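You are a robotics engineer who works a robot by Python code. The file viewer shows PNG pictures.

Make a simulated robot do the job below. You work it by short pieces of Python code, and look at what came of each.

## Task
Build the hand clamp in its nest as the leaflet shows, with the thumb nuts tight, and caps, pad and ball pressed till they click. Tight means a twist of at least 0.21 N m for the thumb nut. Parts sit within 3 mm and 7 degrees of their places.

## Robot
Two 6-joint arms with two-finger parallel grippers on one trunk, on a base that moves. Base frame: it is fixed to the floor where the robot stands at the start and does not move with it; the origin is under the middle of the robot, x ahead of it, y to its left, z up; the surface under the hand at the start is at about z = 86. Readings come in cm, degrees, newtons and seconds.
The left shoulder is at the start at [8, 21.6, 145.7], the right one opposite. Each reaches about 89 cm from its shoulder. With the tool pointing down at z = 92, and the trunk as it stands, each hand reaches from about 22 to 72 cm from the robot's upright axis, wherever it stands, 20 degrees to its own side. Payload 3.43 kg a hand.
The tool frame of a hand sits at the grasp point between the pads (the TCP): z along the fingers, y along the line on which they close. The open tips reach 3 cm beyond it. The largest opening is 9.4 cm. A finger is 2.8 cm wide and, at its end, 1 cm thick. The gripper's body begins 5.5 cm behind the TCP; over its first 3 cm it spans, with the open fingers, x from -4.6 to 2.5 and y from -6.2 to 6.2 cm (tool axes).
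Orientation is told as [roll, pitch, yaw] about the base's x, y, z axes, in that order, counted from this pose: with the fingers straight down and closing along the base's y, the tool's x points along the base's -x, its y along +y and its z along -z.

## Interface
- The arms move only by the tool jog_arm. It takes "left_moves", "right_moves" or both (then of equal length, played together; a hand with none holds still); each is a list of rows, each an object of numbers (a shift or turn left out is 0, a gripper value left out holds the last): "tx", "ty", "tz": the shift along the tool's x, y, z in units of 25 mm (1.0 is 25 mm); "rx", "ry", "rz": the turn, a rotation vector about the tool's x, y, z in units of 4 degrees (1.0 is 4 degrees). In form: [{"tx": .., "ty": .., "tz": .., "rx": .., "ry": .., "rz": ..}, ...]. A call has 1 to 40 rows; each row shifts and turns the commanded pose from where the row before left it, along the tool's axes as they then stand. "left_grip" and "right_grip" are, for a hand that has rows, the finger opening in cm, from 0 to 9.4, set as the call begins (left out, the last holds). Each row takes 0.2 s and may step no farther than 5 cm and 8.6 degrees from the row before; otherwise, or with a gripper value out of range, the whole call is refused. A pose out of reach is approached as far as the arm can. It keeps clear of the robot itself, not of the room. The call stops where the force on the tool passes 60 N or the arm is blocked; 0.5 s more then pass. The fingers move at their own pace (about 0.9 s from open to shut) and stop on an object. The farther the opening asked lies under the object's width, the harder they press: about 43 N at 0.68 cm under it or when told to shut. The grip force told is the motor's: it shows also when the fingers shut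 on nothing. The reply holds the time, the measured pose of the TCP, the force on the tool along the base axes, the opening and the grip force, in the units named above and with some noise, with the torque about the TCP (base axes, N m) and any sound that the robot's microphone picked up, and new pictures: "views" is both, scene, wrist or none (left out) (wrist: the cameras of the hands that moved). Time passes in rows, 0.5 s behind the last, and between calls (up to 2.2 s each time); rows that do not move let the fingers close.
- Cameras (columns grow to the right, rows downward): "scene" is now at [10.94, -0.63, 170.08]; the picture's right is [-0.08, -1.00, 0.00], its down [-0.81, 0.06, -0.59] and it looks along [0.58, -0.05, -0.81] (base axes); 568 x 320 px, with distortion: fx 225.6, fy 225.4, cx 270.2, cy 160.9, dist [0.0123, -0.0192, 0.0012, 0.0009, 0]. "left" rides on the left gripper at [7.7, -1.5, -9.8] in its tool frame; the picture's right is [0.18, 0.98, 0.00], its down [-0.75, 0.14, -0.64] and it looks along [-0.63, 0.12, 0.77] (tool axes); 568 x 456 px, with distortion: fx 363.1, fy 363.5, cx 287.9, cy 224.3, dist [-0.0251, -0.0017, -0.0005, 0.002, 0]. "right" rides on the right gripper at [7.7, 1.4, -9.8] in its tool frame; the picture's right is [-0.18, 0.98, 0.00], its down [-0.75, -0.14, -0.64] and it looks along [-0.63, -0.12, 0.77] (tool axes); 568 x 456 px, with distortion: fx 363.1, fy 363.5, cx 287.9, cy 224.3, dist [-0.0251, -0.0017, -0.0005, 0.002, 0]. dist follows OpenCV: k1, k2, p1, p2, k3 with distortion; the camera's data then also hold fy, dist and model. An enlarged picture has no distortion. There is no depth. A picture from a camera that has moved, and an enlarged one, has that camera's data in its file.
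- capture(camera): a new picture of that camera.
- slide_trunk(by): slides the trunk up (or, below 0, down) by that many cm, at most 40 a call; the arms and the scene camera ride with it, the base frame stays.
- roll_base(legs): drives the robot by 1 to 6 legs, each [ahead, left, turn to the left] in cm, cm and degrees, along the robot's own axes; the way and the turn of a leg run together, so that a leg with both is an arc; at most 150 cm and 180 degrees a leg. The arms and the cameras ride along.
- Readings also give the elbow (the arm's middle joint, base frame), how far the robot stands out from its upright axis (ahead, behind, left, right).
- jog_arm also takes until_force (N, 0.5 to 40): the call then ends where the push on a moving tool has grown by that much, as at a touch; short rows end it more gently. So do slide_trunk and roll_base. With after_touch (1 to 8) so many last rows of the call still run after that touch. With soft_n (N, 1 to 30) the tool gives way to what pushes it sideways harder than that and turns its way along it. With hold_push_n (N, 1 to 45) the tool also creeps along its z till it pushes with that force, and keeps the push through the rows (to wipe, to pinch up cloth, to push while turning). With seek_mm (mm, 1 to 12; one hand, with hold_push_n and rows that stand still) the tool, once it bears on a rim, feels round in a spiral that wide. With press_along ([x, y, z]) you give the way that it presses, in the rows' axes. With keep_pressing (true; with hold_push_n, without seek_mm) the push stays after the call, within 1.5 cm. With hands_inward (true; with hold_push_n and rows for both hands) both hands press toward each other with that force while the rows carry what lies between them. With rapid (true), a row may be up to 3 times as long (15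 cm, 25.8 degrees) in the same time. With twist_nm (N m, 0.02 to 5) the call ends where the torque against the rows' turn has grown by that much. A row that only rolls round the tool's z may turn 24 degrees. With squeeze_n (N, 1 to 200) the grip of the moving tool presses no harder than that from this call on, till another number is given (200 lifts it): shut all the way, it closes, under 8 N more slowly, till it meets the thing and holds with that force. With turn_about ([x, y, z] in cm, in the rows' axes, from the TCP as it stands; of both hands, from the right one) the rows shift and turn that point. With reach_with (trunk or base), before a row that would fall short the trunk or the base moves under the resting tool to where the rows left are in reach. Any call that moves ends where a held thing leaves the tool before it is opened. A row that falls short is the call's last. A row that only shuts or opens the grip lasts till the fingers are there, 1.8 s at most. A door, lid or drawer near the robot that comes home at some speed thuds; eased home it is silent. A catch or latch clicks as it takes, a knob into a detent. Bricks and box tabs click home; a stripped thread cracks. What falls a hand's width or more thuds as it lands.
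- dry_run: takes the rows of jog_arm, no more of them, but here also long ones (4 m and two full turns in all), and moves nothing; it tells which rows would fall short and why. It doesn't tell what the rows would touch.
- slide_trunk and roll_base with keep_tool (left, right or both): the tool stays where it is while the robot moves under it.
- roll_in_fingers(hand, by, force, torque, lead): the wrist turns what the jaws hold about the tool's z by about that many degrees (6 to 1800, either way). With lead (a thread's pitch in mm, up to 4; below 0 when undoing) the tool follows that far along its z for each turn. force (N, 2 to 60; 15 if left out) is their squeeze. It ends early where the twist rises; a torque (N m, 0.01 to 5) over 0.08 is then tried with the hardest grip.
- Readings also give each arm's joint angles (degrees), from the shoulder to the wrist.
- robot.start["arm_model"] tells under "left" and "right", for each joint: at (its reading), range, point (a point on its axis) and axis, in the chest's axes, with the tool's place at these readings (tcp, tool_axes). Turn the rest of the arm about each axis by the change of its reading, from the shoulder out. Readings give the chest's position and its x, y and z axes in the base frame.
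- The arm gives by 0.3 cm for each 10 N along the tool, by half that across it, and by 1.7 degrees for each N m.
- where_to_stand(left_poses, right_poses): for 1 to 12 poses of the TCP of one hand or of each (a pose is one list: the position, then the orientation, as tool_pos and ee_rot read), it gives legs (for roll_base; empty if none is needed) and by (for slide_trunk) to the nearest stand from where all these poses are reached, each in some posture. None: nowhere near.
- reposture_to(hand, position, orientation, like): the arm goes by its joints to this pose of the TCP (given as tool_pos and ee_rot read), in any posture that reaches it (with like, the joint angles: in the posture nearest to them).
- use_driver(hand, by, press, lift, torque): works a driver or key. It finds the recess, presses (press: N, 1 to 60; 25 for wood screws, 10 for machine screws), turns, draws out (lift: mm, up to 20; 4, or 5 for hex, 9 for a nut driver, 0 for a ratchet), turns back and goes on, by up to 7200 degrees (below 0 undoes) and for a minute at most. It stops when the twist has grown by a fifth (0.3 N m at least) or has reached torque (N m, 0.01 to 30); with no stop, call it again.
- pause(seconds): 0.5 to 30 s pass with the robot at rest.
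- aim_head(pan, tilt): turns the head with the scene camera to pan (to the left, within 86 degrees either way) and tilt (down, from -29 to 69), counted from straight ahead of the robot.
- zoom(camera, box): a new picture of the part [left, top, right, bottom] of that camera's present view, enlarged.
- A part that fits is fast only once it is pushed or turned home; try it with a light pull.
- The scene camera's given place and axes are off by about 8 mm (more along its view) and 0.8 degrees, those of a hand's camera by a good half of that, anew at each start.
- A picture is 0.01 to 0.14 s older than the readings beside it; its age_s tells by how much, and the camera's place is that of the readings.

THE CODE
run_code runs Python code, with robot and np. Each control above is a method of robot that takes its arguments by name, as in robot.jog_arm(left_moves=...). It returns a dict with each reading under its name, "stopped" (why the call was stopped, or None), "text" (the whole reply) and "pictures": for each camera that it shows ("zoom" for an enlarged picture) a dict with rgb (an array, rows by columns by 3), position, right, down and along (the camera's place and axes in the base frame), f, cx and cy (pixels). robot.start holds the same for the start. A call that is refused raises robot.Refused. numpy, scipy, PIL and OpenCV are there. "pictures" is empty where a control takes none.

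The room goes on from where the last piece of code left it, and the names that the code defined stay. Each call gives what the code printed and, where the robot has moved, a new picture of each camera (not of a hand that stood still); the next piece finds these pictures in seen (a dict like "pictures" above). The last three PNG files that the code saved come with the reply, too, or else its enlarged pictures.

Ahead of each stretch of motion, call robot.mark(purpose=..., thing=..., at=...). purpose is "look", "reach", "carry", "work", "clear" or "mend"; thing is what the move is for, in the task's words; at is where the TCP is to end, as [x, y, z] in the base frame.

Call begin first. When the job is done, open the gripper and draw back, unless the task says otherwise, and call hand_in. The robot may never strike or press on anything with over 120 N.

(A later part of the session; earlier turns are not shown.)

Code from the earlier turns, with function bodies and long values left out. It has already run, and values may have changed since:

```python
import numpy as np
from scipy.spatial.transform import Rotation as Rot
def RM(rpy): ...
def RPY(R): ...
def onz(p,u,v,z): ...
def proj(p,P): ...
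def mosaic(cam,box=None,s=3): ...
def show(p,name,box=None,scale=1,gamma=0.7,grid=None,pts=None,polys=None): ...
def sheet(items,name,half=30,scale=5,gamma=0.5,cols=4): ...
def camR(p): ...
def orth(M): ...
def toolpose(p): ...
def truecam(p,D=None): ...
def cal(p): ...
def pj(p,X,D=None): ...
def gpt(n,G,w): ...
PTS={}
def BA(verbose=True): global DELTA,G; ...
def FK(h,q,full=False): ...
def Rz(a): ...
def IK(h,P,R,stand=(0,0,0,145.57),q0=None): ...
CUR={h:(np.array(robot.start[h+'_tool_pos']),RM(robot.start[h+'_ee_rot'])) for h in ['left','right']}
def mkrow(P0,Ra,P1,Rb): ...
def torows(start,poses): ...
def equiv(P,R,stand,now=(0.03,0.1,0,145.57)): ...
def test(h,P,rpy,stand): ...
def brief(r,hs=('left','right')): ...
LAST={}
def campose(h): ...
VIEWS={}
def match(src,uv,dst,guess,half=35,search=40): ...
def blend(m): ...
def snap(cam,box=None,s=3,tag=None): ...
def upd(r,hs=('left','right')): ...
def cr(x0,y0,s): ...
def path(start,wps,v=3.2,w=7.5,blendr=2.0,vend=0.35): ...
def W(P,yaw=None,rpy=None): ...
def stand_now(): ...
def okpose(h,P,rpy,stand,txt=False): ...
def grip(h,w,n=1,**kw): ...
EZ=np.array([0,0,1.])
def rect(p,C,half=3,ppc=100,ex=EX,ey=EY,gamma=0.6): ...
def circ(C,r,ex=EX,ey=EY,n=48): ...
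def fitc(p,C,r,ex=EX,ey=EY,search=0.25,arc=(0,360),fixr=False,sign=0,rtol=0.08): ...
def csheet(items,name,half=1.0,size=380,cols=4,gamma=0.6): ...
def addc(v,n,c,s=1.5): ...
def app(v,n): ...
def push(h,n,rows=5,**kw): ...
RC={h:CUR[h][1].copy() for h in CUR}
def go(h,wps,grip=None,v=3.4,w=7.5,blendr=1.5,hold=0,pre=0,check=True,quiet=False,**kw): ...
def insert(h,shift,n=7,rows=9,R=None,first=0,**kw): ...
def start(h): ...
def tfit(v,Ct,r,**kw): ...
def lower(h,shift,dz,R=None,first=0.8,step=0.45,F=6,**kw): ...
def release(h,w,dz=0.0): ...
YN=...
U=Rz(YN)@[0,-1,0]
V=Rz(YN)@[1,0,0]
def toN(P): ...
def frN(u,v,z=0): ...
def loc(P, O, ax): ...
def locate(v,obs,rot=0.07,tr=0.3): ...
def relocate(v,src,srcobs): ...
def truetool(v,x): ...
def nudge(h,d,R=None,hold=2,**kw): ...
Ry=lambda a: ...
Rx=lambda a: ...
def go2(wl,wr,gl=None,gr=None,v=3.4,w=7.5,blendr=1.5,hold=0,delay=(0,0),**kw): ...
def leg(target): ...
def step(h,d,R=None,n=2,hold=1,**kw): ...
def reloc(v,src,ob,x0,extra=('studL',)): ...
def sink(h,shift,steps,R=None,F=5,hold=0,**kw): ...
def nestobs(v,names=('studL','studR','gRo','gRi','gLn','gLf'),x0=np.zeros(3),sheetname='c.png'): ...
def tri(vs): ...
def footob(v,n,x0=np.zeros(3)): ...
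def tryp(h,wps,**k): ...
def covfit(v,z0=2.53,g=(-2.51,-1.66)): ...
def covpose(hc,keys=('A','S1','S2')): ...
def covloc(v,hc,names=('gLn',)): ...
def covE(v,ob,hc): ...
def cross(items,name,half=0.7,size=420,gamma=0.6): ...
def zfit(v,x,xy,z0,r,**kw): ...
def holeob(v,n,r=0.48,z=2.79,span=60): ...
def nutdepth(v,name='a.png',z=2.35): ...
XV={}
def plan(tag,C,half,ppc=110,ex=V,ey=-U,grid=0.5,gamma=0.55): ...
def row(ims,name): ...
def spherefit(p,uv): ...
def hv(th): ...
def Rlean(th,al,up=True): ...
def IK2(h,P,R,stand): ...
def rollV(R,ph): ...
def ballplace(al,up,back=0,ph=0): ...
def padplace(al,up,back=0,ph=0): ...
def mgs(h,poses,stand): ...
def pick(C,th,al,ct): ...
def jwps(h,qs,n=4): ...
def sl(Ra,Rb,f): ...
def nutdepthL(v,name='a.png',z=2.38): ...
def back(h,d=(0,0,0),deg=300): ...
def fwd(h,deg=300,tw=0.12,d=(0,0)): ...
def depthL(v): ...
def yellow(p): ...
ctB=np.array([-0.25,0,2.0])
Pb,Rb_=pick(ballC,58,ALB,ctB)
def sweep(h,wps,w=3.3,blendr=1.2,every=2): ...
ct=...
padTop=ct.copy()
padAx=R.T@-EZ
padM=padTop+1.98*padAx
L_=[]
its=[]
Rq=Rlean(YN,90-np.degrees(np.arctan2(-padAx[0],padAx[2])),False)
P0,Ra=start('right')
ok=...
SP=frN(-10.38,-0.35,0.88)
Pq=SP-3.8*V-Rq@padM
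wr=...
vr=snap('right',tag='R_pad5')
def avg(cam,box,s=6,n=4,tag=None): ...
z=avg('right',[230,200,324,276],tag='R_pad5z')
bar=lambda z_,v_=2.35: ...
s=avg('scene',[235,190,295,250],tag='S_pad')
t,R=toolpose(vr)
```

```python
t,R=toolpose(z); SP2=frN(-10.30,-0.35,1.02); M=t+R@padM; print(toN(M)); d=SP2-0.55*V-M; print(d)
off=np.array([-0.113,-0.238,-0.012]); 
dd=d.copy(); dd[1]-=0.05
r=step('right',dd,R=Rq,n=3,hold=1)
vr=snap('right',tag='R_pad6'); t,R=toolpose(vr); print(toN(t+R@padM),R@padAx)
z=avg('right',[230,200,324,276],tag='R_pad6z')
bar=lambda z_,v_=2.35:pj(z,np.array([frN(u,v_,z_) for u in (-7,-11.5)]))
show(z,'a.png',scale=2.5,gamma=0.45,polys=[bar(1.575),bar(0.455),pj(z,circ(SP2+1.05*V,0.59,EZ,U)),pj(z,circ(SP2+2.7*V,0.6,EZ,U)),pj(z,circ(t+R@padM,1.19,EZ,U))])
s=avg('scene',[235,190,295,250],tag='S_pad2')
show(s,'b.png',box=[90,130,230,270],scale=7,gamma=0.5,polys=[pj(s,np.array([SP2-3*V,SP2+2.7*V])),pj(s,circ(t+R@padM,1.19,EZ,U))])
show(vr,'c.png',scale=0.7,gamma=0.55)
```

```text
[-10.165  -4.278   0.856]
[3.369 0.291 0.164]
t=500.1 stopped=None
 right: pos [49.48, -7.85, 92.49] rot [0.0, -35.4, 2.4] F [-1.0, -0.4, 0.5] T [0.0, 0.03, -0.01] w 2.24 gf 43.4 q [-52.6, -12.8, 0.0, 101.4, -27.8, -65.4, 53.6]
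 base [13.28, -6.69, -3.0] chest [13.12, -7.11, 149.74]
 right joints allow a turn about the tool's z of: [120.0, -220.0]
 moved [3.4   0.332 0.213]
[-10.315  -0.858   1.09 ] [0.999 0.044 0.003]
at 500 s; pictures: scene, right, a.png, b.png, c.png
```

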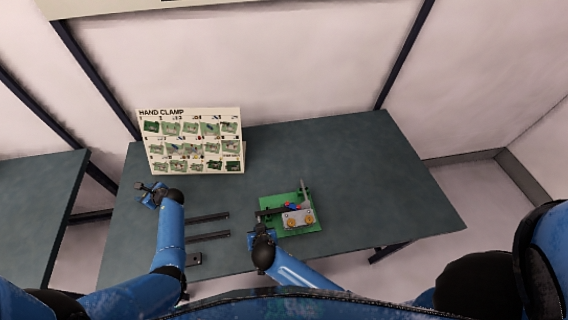

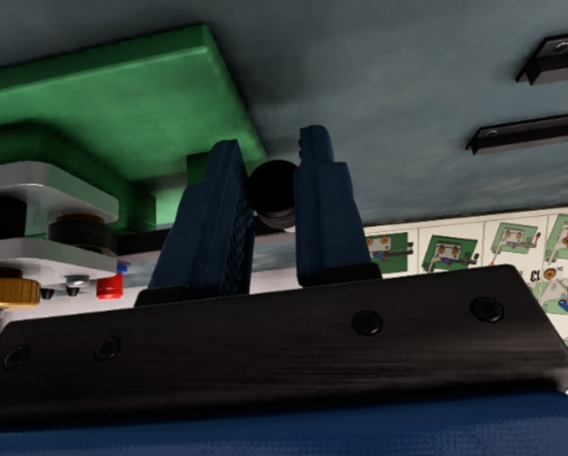

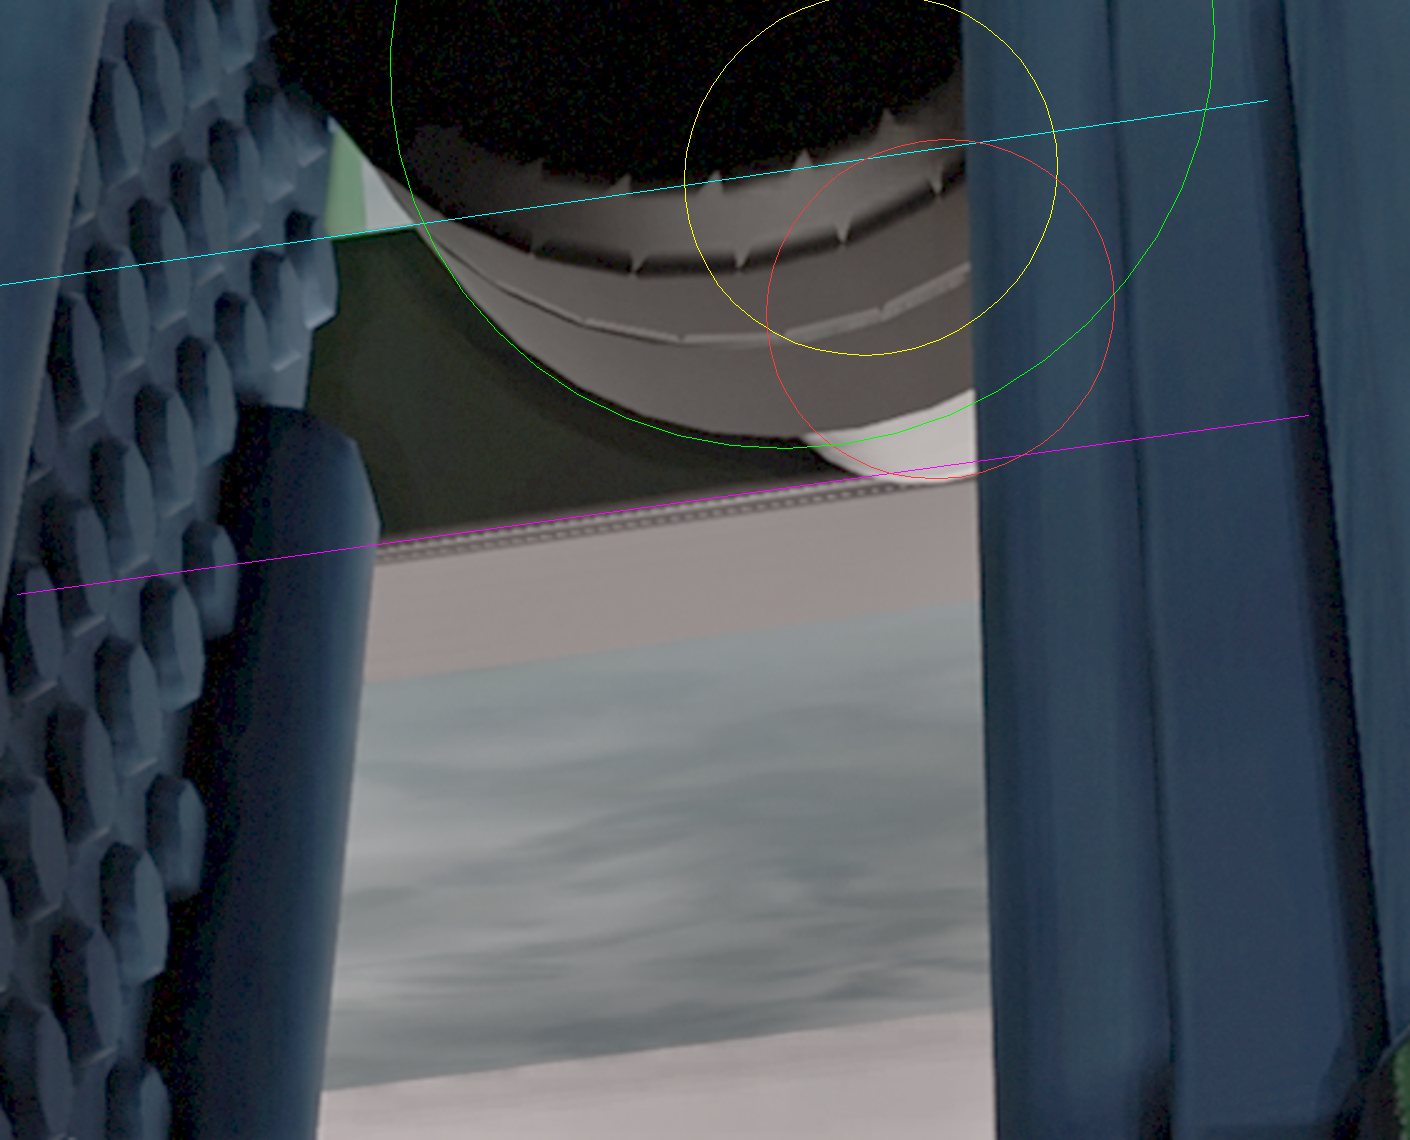

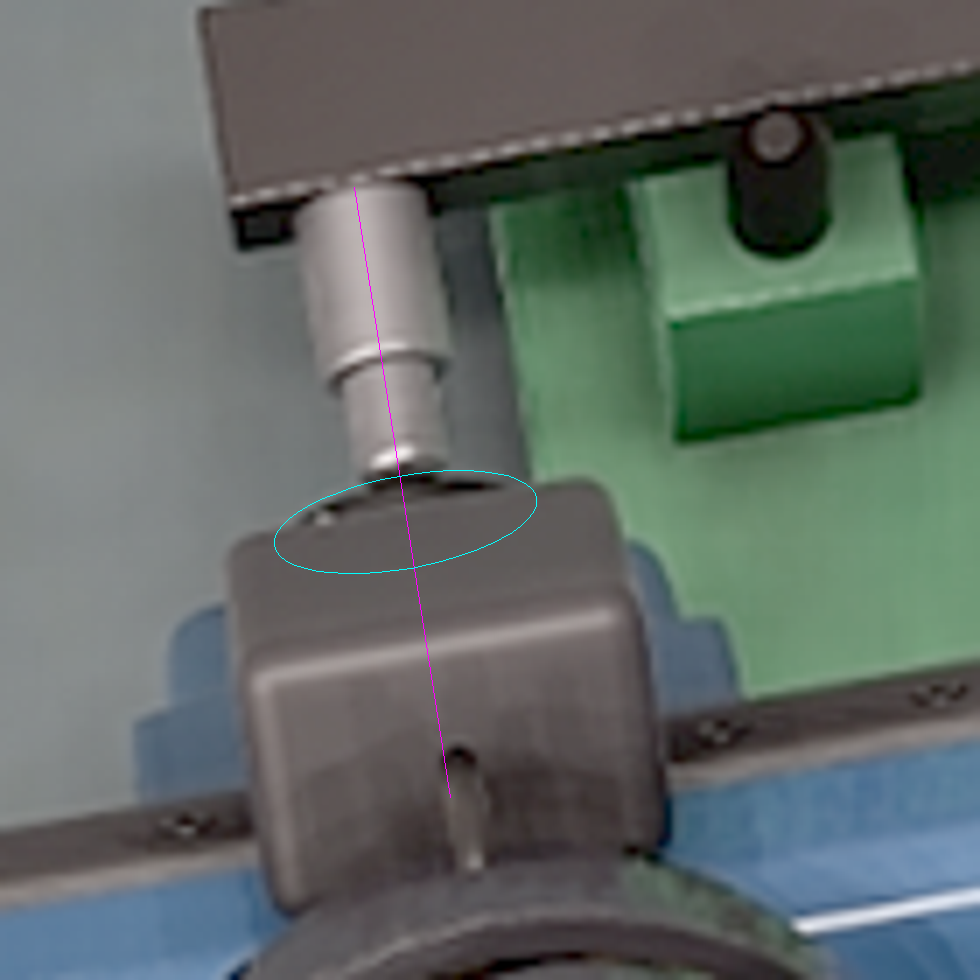

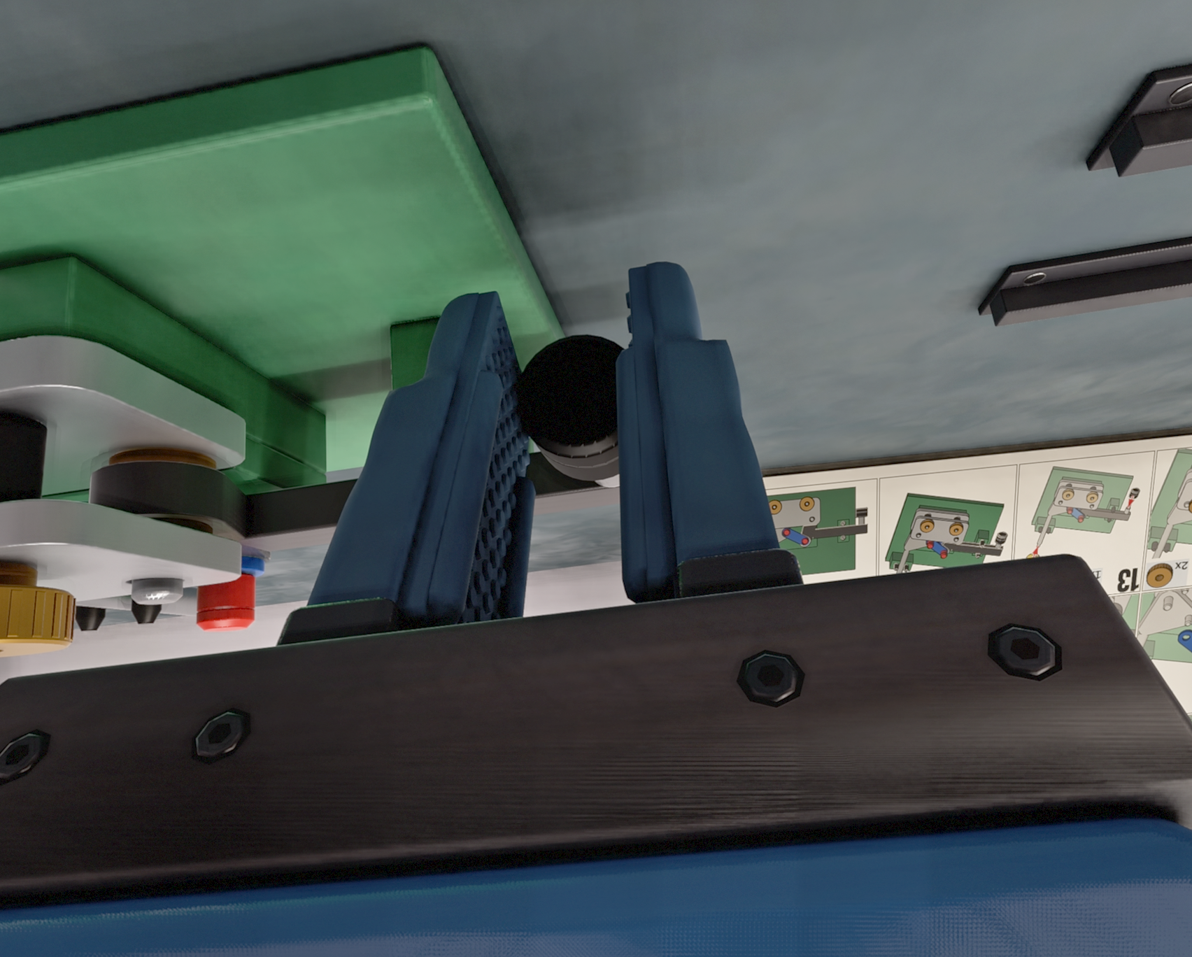

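```python
def shove(h,dv,steps,shift=(0,0,0),R=None,F=6,hold=1,**kw):
    P,Rs=start(h); R=Rs if R is None else R; zz=np.cumsum(steps)
    poses=[(P+np.array(shift,float)+d*np.asarray(dv),R) for d in zz]
    r=robot.jog_arm(**{h+'_moves':torows((P,Rs),poses)+[{'tx':0}]*hold},until_force=F,**kw); upd(r,(h,)); RC[h]=R; brief(r,(h,))
    d=CUR[h][0]-P; print(' moved u,v,z',np.round([d@U,d@V,d[2]],3), [l for l in r['text'].split('\n') if 'heard' in l]); return r
t,R=toolpose(z); M=toN(t+R@padM); print(M)
sh=(-10.26-M[0])*0.8*U+(1.04+0.02-M[2])*0.8*EZ; print(sh)
robot.mark(purpose="work",thing="pad",at=[float(a) for a in CUR['right'][0]+1.8*V])
r=shove('right',V,[0.2,0.2,0.15,0.15,0.15,0.2,0.2,0.2,0.2,0.2,0.2],shift=sh,R=Rq,F=7)
def padview():
    z=avg('right',[230,200,324,276],n=2,tag='tmpz'); t,R=toolpose(z); print('mouth',toN(t+R@padM))
    bar=lambda z_,v_=2.35:pj(z,np.array([frN(u,v_,z_) for u in (-7,-11.5)]))
    show(z,'a.png',scale=1.8,gamma=0.45,polys=[bar(1.575),bar(0.455),pj(z,circ(SP2+1.05*V,0.59,EZ,U)),pj(z,circ(SP2+2.7*V,0.6,EZ,U)),pj(z,circ(t+R@padM,1.19,EZ,U))])
    s=avg('scene',[235,190,295,250],n=3,tag='tmps')
    show(s,'b.png',box=[90,110,230,250],scale=7,gamma=0.5,polys=[pj(s,np.array([SP2-3*V,SP2+2.7*V])),pj(s,circ(t+R@padM,1.19,EZ,U))])
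padview()
```

```text
[-10.315  -0.858   1.09 ]
[ 0.002 -0.044 -0.024]
t=502.8 stopped=stopped in row 11 (right hand): the force on the tool changed by as much as was asked; the commanded pose now lies on the row's line, as far along as the tool got
 right: pos [51.05, -7.79, 92.47] rot [0.4, -35.3, 2.3] F [-1.1, 0.9, -0.2] T [0.04, 0.03, 0.04] w 2.24 gf 42.8 q [-50.0, -11.3, 0.0, 100.2, -26.3, -64.5, 50.7]
 base [13.29, -6.69, -3.0] chest [13.15, -6.97, 149.77]
 right joints allow a turn about the tool's z of: [120.0, -220.0] | heard: snap | stopped in row 11 (right hand): the force on the tool changed by as much as was asked; the commanded pose now lies on the row's line, as far along as the tool got
 moved u,v,z [ 0.019  1.606 -0.007] ['heard: snap']
mouth [-10.301   0.745   1.076]
at 503 s; pictures: scene, right, a.png, b.png
```

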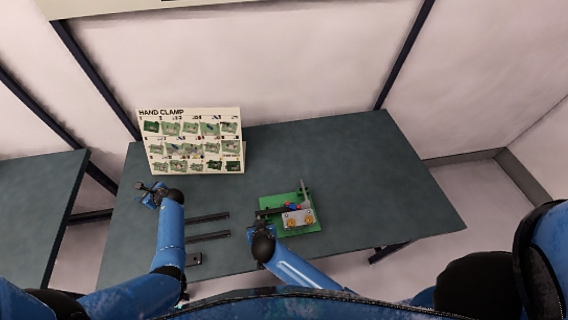

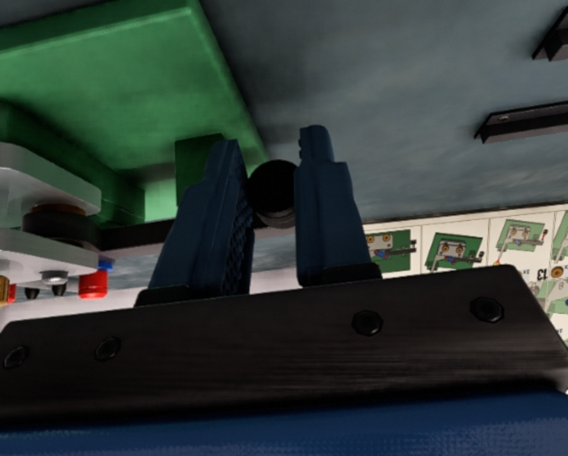

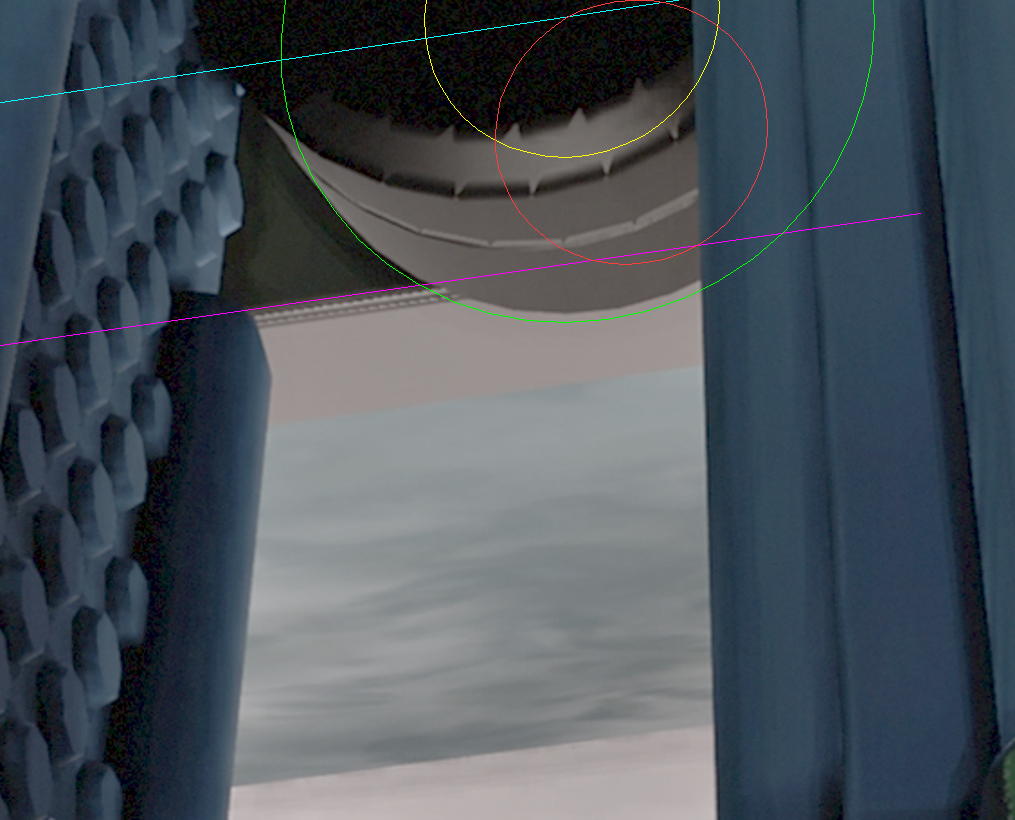

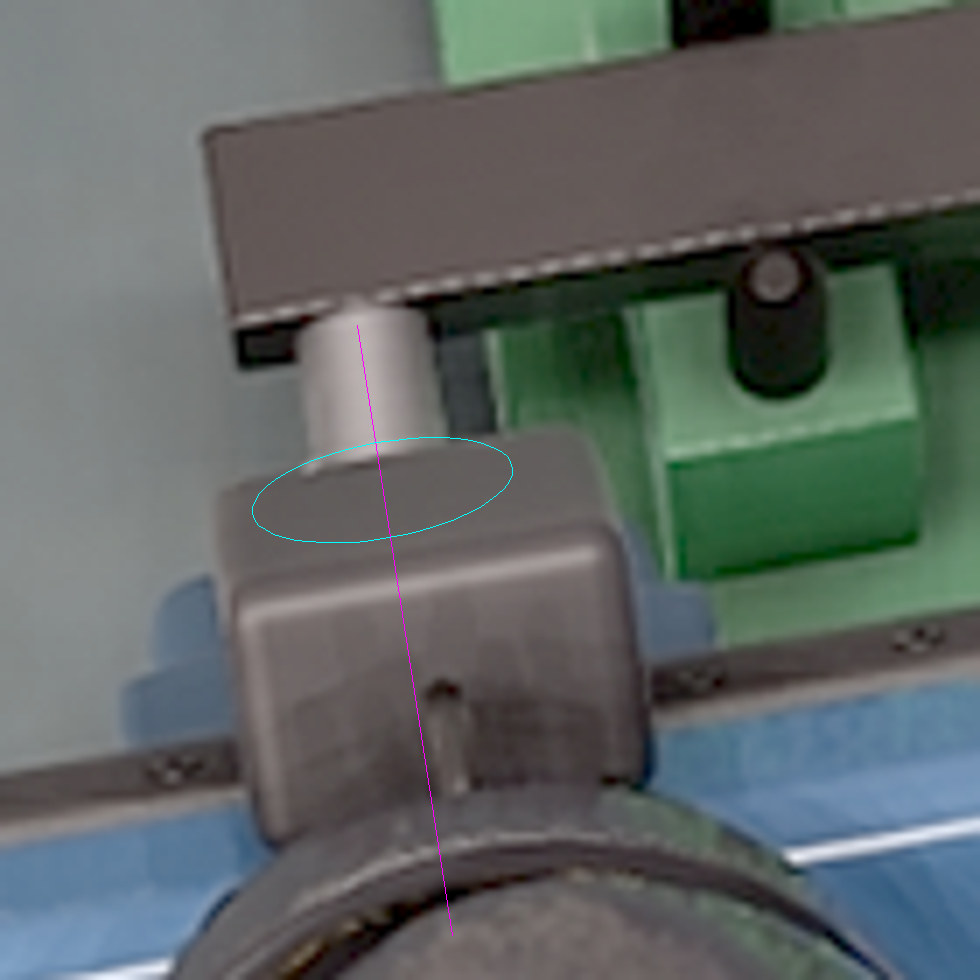

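```python
r=shove('right',-V,[0.15,0.15,0.12,0.1,0.1,0.1],R=Rq,F=4,hold=2)
print([l for l in r['text'].split('\n') if 'force' in l and 'right' in l])
padview()
```

```text
t=504.1 stopped=stopped in row 4 (right hand): the force on the tool changed by as much as was asked; the commanded pose now lies on the row's line, as far along as the tool got
 right: pos [50.8, -7.78, 92.47] rot [-0.2, -35.4, 2.8] F [-0.3, -0.1, 1.7] T [-0.03, -0.07, 0.04] w 2.24 gf 43.0 q [-50.4, -11.3, 0.0, 100.2, -26.7, -64.8, 50.8]
 base [13.27, -6.69, -3.0] chest [13.11, -7.0, 149.77]
 right joints allow a turn about the tool's z of: [120.0, -220.0] | stopped in row 4 (right hand): the force on the tool changed by as much as was asked; the commanded pose now lies on the row's line, as far along as the tool got
 moved u,v,z [-0.032 -0.255  0.049] []
['right_contact_force: [-0.3, -0.1, 1.7]', 'right_gripper_force: 43.0', "stopped in row 4 (right hand): the force on the tool changed by as much as was asked; the commanded pose now lies on the row's line, as far along as the tool got"]
mouth [-10.337   0.492   1.131]
at 504 s; pictures: scene, a.png, b.png
```

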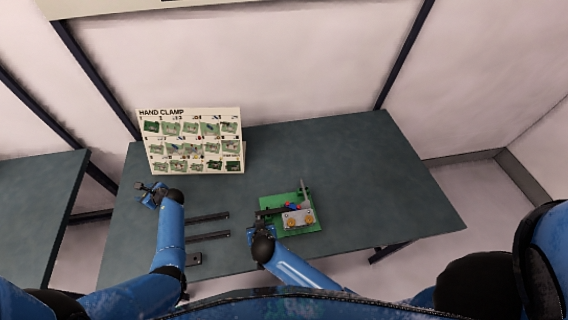

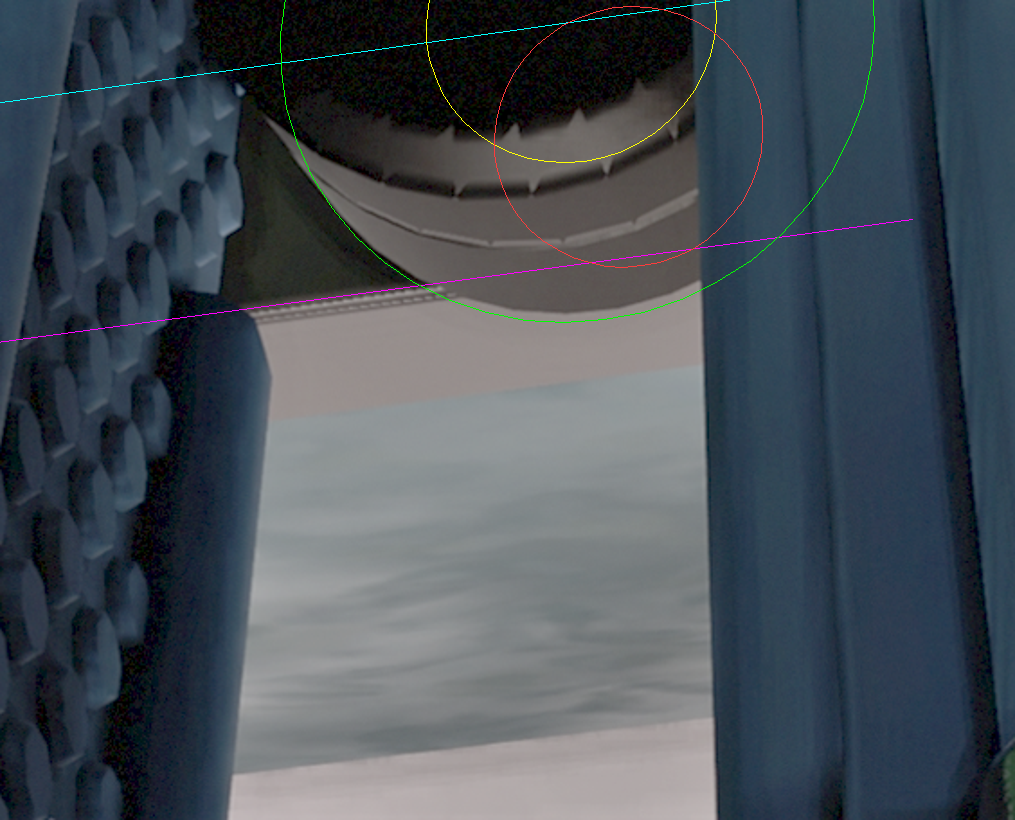

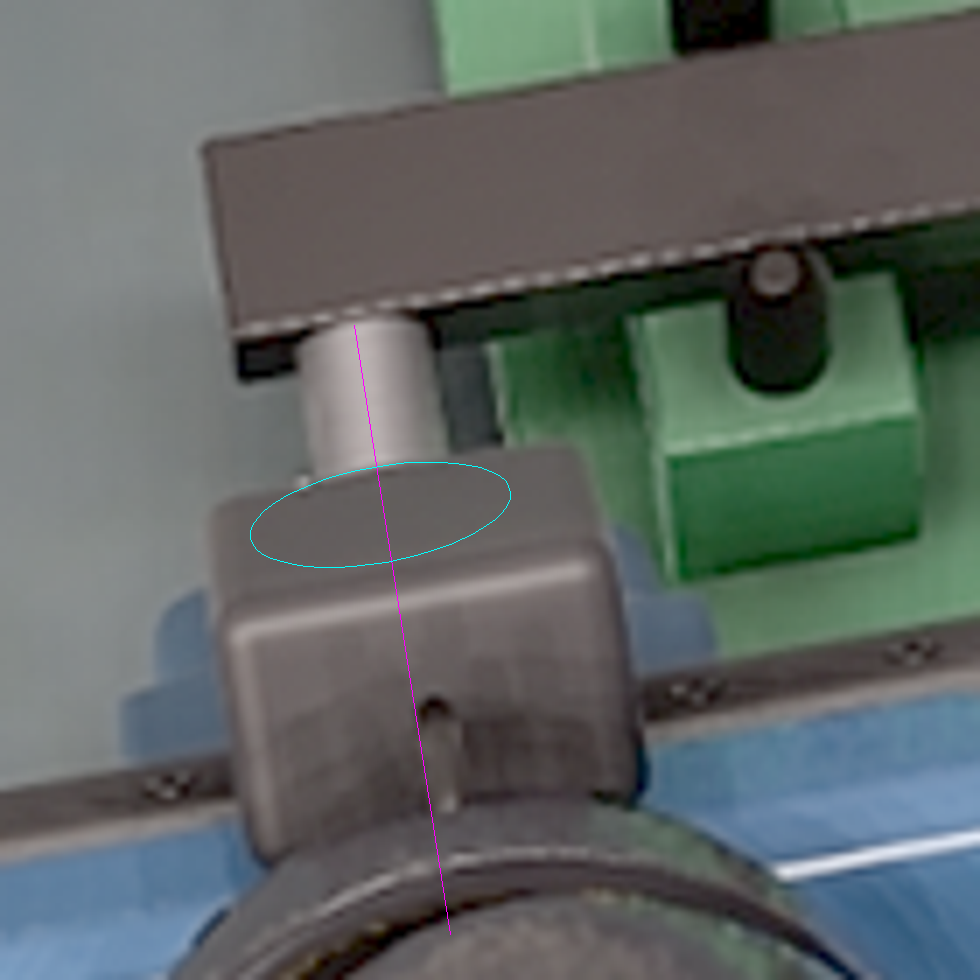

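```python
robot.mark(purpose="clear",thing="pad",at=[40,-32,103])
r=release('right',2.85); upd(LAST)
def ballfit(tag,rb=1.985):
    q=snap('left',box=[190,110,380,290],s=3,tag=tag); uv=yellow(q); o,d,ang=spherefit(q,uv); t,R=toolpose(q); C=o+d*rb/np.sin(ang); return q,C,R.T@(C-t),t,R
q,C,cb_,t,R=ballfit('L_b1'); print(C,cb_)
Pb=C-Rb_@ctB; print(Pb,t)
P0,Ra=start('right')
Re=Rlean(-20,30,False)
wr=[(P0-3.2*V+[0,0,1.6],Ra),(np.array([44,-10,101.5]),Ra),(np.array([44.5,-22,104]),sl(Ra,Re,0.5)),(np.array([44,-33,104]),Re)]
print(tryp('right',wr,blendr=1.2)); sweep('right',wr,2.8)
```

```text
t=504.9 stopped=None
 right: pos [50.86, -7.65, 92.41] rot [-0.3, -35.3, 2.8] F [0.5, -0.4, -0.6] T [-0.01, -0.02, -0.01] w 2.85 gf 0.1 q [-50.7, -11.2, 0.0, 100.1, -26.8, -65.0, 51.1]
 base [13.28, -6.69, -3.0] chest [13.14, -6.99, 149.76]
 right joints allow a turn about the tool's z of: [120.0, -220.0]
[71.624 37.584 87.825] [-3.429  0.083  3.831]
[70.772 36.222 89.041] [70.698 36.248 92.703]
every row is in reach
[49.8 -7.7 92.9] low tip [50.4 -4.9 89.5] low body [44.3 -1.7 95.9] far body [ 51. -14. 100.] cam [38. -7. 96.]
[46.3 -8.6 96.6] low tip [46.9 -5.7 93.2] low body [40.8 -2.6 99.6] far body [ 47. -15. 104.] cam [ 34.  -8. 100.]
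[ 44.1 -10.8 101.6] low tip [44.6 -8.  98.2] low body [ 38.6  -4.8 104.7] far body [ 45. -17. 109.] cam [ 32. -10. 105.]
[ 44.3 -17.  103. ] low tip [ 44.7 -19.8  99.5] low body [ 38.7 -22.8 106.1] far body [ 45. -11. 110.] cam [ 33. -15. 107.]
[ 44.4 -23.3 104. ] low tip [ 44.5 -26.1 100.6] low body [ 38.4 -28.5 107.3] far body [ 46. -17. 111.] cam [ 33. -20. 108.]
[ 44.2 -29.7 104. ] low tip [ 43.8 -32.5 100.6] low body [ 37.6 -34.2 107.4] far body [ 47. -24. 111.] cam [ 33. -25. 108.]
[ 44. -33. 104.] low tip [ 43.4 -35.8 100.6] low body [ 37.3 -37.1 107.5] far body [ 47. -28. 111.] cam [ 34. -28. 109.]
at 505 s; pictures: scene, right, 3003_zoom.png, 3004_zoom.png, 3005_zoom.png
```

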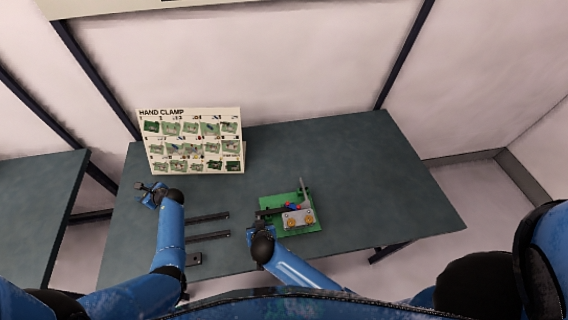

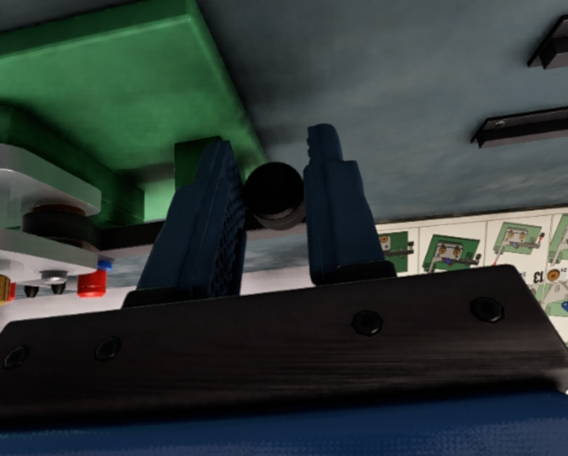

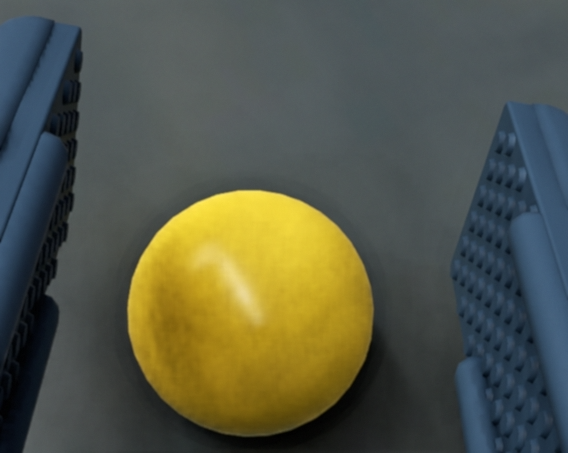

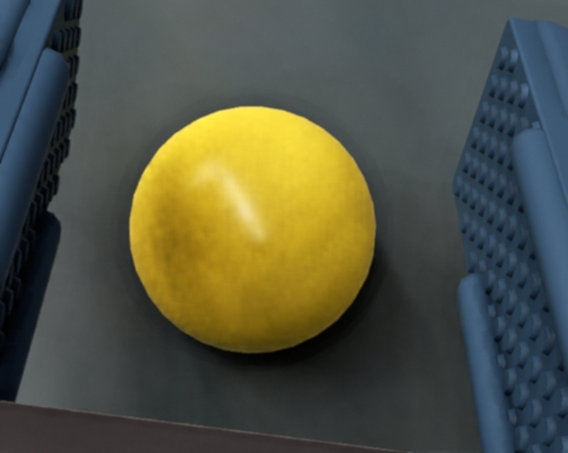

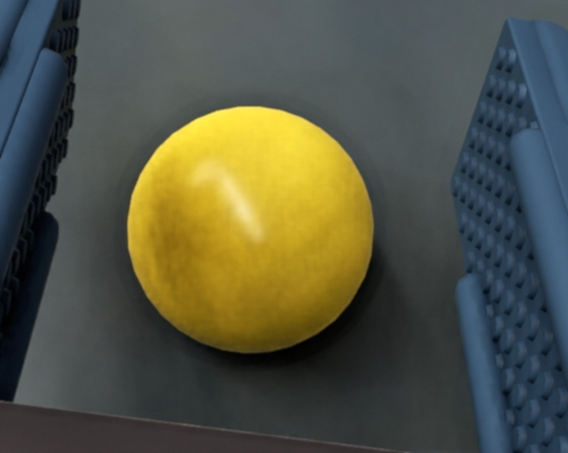

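```python
robot.mark(purpose="reach",thing="ball",at=[float(a) for a in Pb])
r=go2([(Pb+[0,0,0.6],Rb_)],wr,blendr=1.2,hold=1,delay=(8,0))
q,C,cb_,t,R=ballfit('L_b2'); print(C,cb_,'shift',C-t-R@ctB,RPY(R))
s=avg('scene',[235,180,295,240],n=3,tag='S_pad3'); show(s,'b.png',scale=3,gamma=0.5)
vl=snap('left',tag='L_b2f'); show(vl,'a.png',scale=0.7)
```

```text
t=508.1 stopped=None
 left: pos [70.85, 36.29, 89.65] rot [-0.4, 60.2, -122.5] F [-0.7, 0.1, -1.3] T [-0.03, 0.01, -0.02] w 5.4 gf 0.1 q [13.6, 13.1, 0.0, 54.5, -69.8, -42.8, -88.5]
 right: pos [44.16, -33.11, 104.3] rot [0.1, -30.2, -19.9] F [-0.1, 0.7, -0.4] T [-0.01, -0.02, -0.02] w 2.85 gf 0.1 q [-0.7, -33.8, 0.0, 138.2, -8.9, -75.5, 17.5]
 base [13.28, -6.69, -3.0] chest [13.14, -7.0, 149.77]
 left joints allow a turn about the tool's z of: [80.0, -260.0] | right joints allow a turn about the tool's z of: [150.0, -190.0]
 off [ 0.077  0.094 -0.027] [ 0.115 -0.132  0.236] 14 rows
[72.354 38.304 86.34 ] [-1.603  0.225  3.784] shift [ 0.651  0.624 -2.062] [  -0.365   60.161 -122.502]
at 508 s; pictures: scene, right, left, b.png, a.png
```

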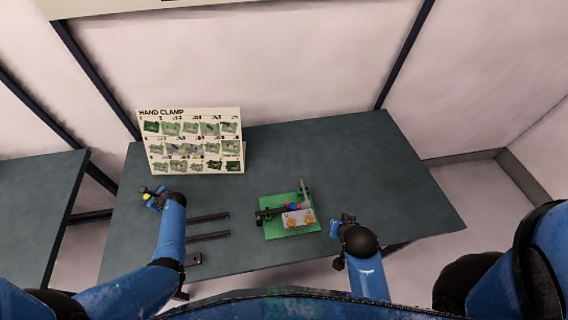

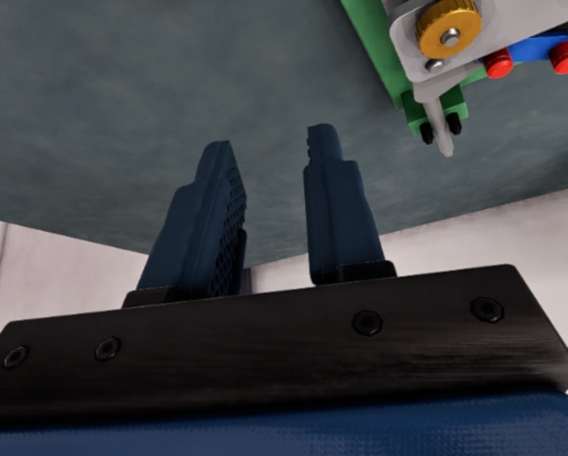

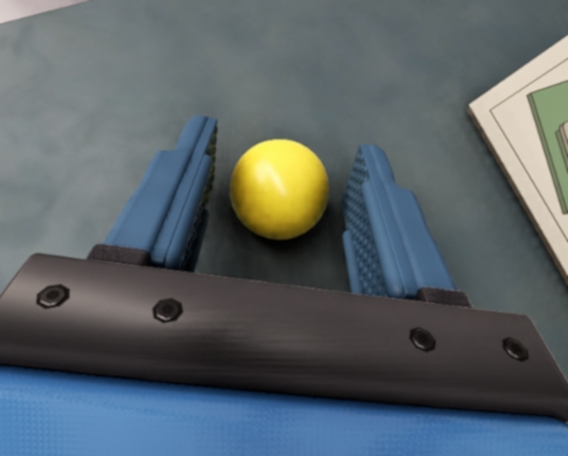

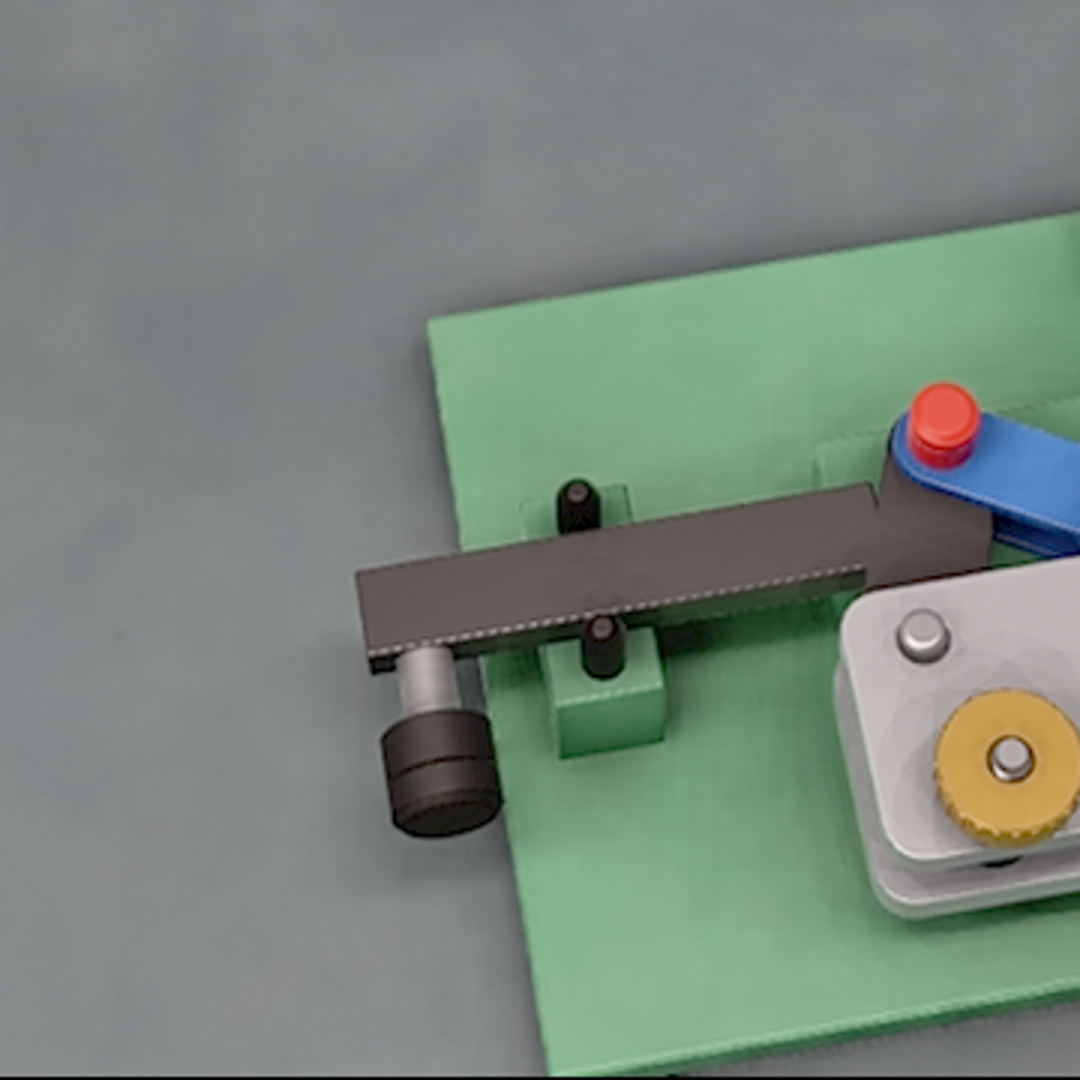

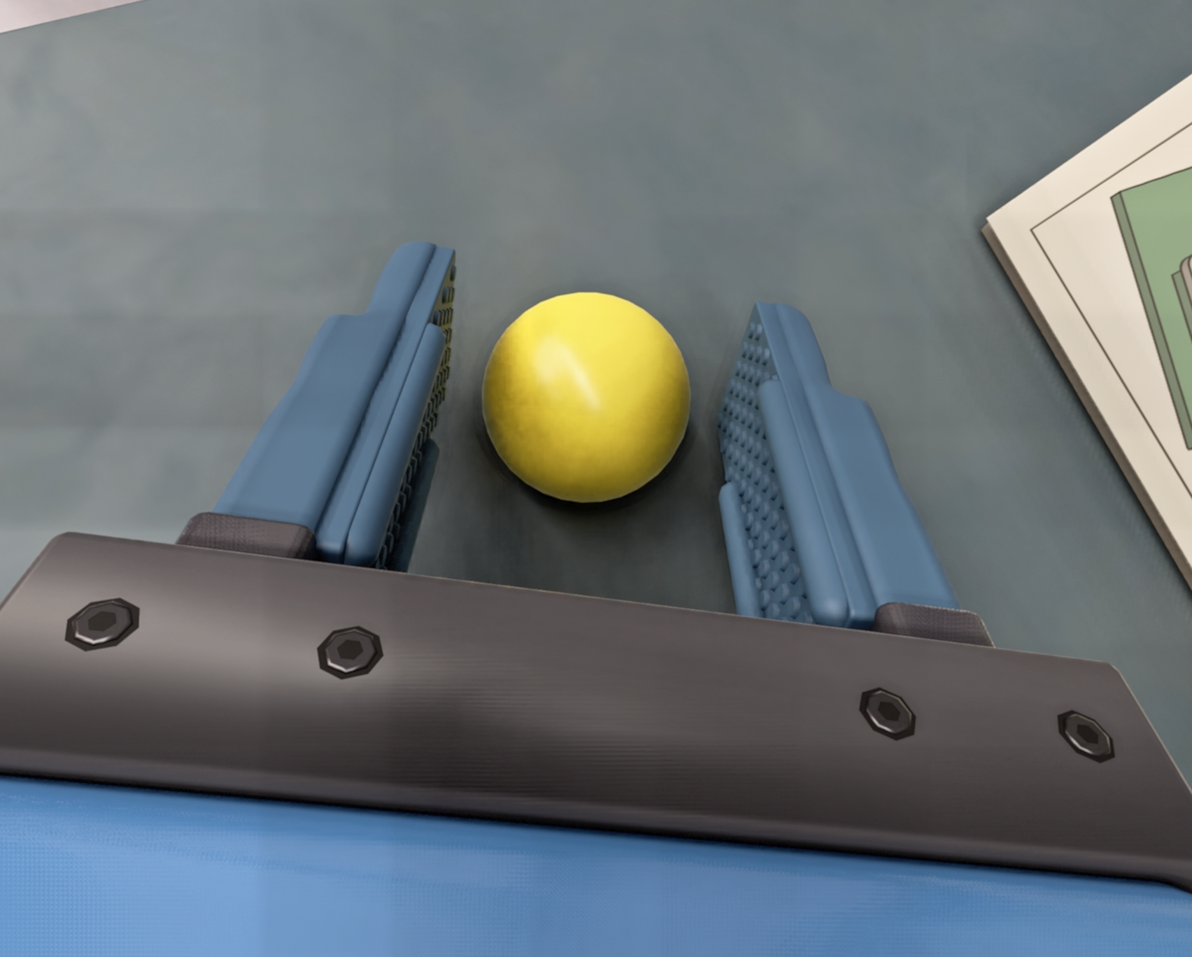

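```python
def ballfit2(q,C0,rb=2.0,arc=(0,360),fixr=False,search=0.3):
    o,Rc=truecam(q); d=C0-o; D=np.linalg.norm(d); d/=D; e1=np.cross(Rc[:,0],d); e1/=np.linalg.norm(e1); e2=np.cross(e1,d)
    r0=D*np.tan(np.arcsin(rb/D)); c,r_,s_=fitc(q,C0,r0,ex=e1,ey=e2,search=search,rtol=0.06,arc=arc,fixr=fixr,sign=-1)
    d2=c-o; D2=np.linalg.norm(d2); ang=np.arctan(r_/D2); C=o+d2/D2*rb/np.sin(ang); return C,(q,c,r_,e1,e2)
C,it=ballfit2(vl,np.array([71.62,37.58,87.82])); t,R=toolpose(vl); print(C,R.T@(C-t),'shift',C-t-R@ctB)
C0_,it0=ballfit2(VIEWS['L_b0'],np.array([71.62,37.58,87.82])); print(C0_)
o,d,ang=spherefit(vl,yellow(vl)); print(o+d*1.985/np.sin(ang))
csheet([it,it0],'a.png',size=550)
```

```text
[71.628 37.622 87.729] [-0.879 -0.031  2.258] shift [-0.076 -0.058 -0.674]
[71.634 37.605 87.733]
[72.273 38.28  86.354]
at 508 s; pictures: a.png
```

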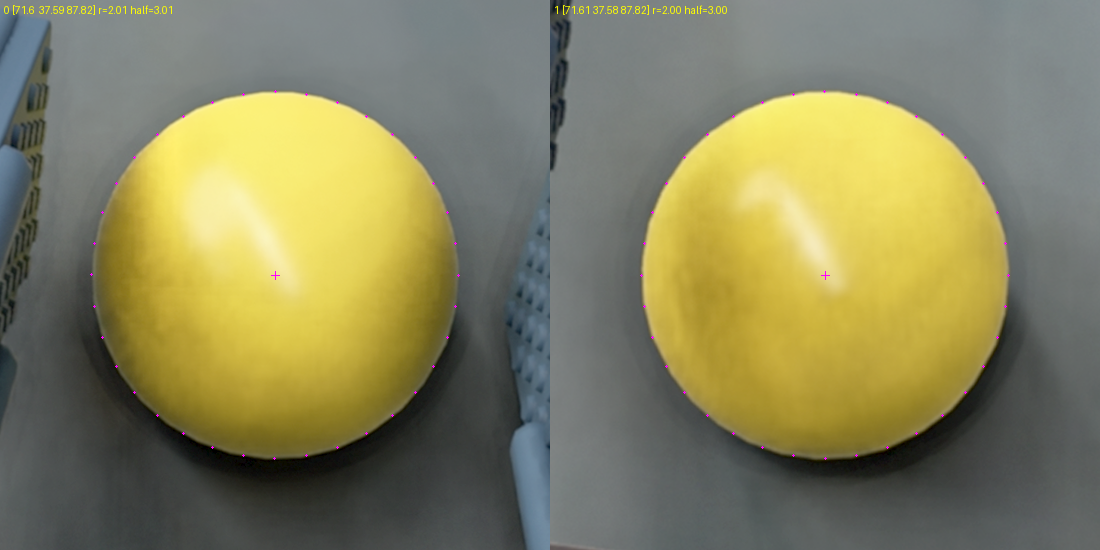

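```python
r=sink('left',[-0.05,-0.04],[0.3,0.2,0.12],F=4,hold=1)
vl=snap('left',tag='L_b3'); C,it=ballfit2(vl,C); t,R=toolpose(vl); cb_=R.T@(C-t); print(C,cb_)
if abs(cb_[1])<0.12 and np.linalg.norm(cb_-ctB)<0.3 and not r['stopped']:
    r=grip('left',0,squeeze_n=200)
    vl=snap('left',tag='L_b4'); C,it=ballfit2(vl,C); t,R=toolpose(vl); cb_=R.T@(C-t); ballAx=R.T@-EZ; print(C,cb_,ballAx)
csheet([it],'b.png',size=550); show(vl,'a.png',scale=0.7)
```

```text
t=509.1 stopped=None
 left: pos [70.65, 36.25, 88.91] rot [-0.4, 60.2, -122.6] F [0.1, -0.3, 0.2] T [0.01, 0.0, -0.03] w 5.4 gf 0.1 q [13.5, 13.6, 0.0, 52.6, -71.3, -42.4, -86.5]
 base [13.28, -6.69, -3.0] chest [13.15, -7.01, 149.77]
 left joints allow a turn about the tool's z of: [80.0, -260.0]
 now [70.711 36.216 89.012] moved [-0.137 -0.099 -0.603]
[71.642 37.585 87.712] [-0.305  0.059  2.081]
t=510.5 stopped=None
 left: pos [70.68, 36.24, 88.96] rot [-0.4, 60.3, -122.5] F [0.7, 0.7, 1.6] T [0.03, -0.01, 0.0] w 3.71 gf 42.9 q [13.5, 13.6, 0.0, 52.6, -71.3, -42.5, -86.5]
 base [13.28, -6.69, -3.0] chest [13.12, -7.01, 149.77]
 left joints allow a turn about the tool's z of: [80.0, -260.0]
[71.609 37.611 87.731] [-0.335 -0.011  2.096] [-0.868  0.002  0.496]
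at 511 s; pictures: scene, left, b.png, a.png
```

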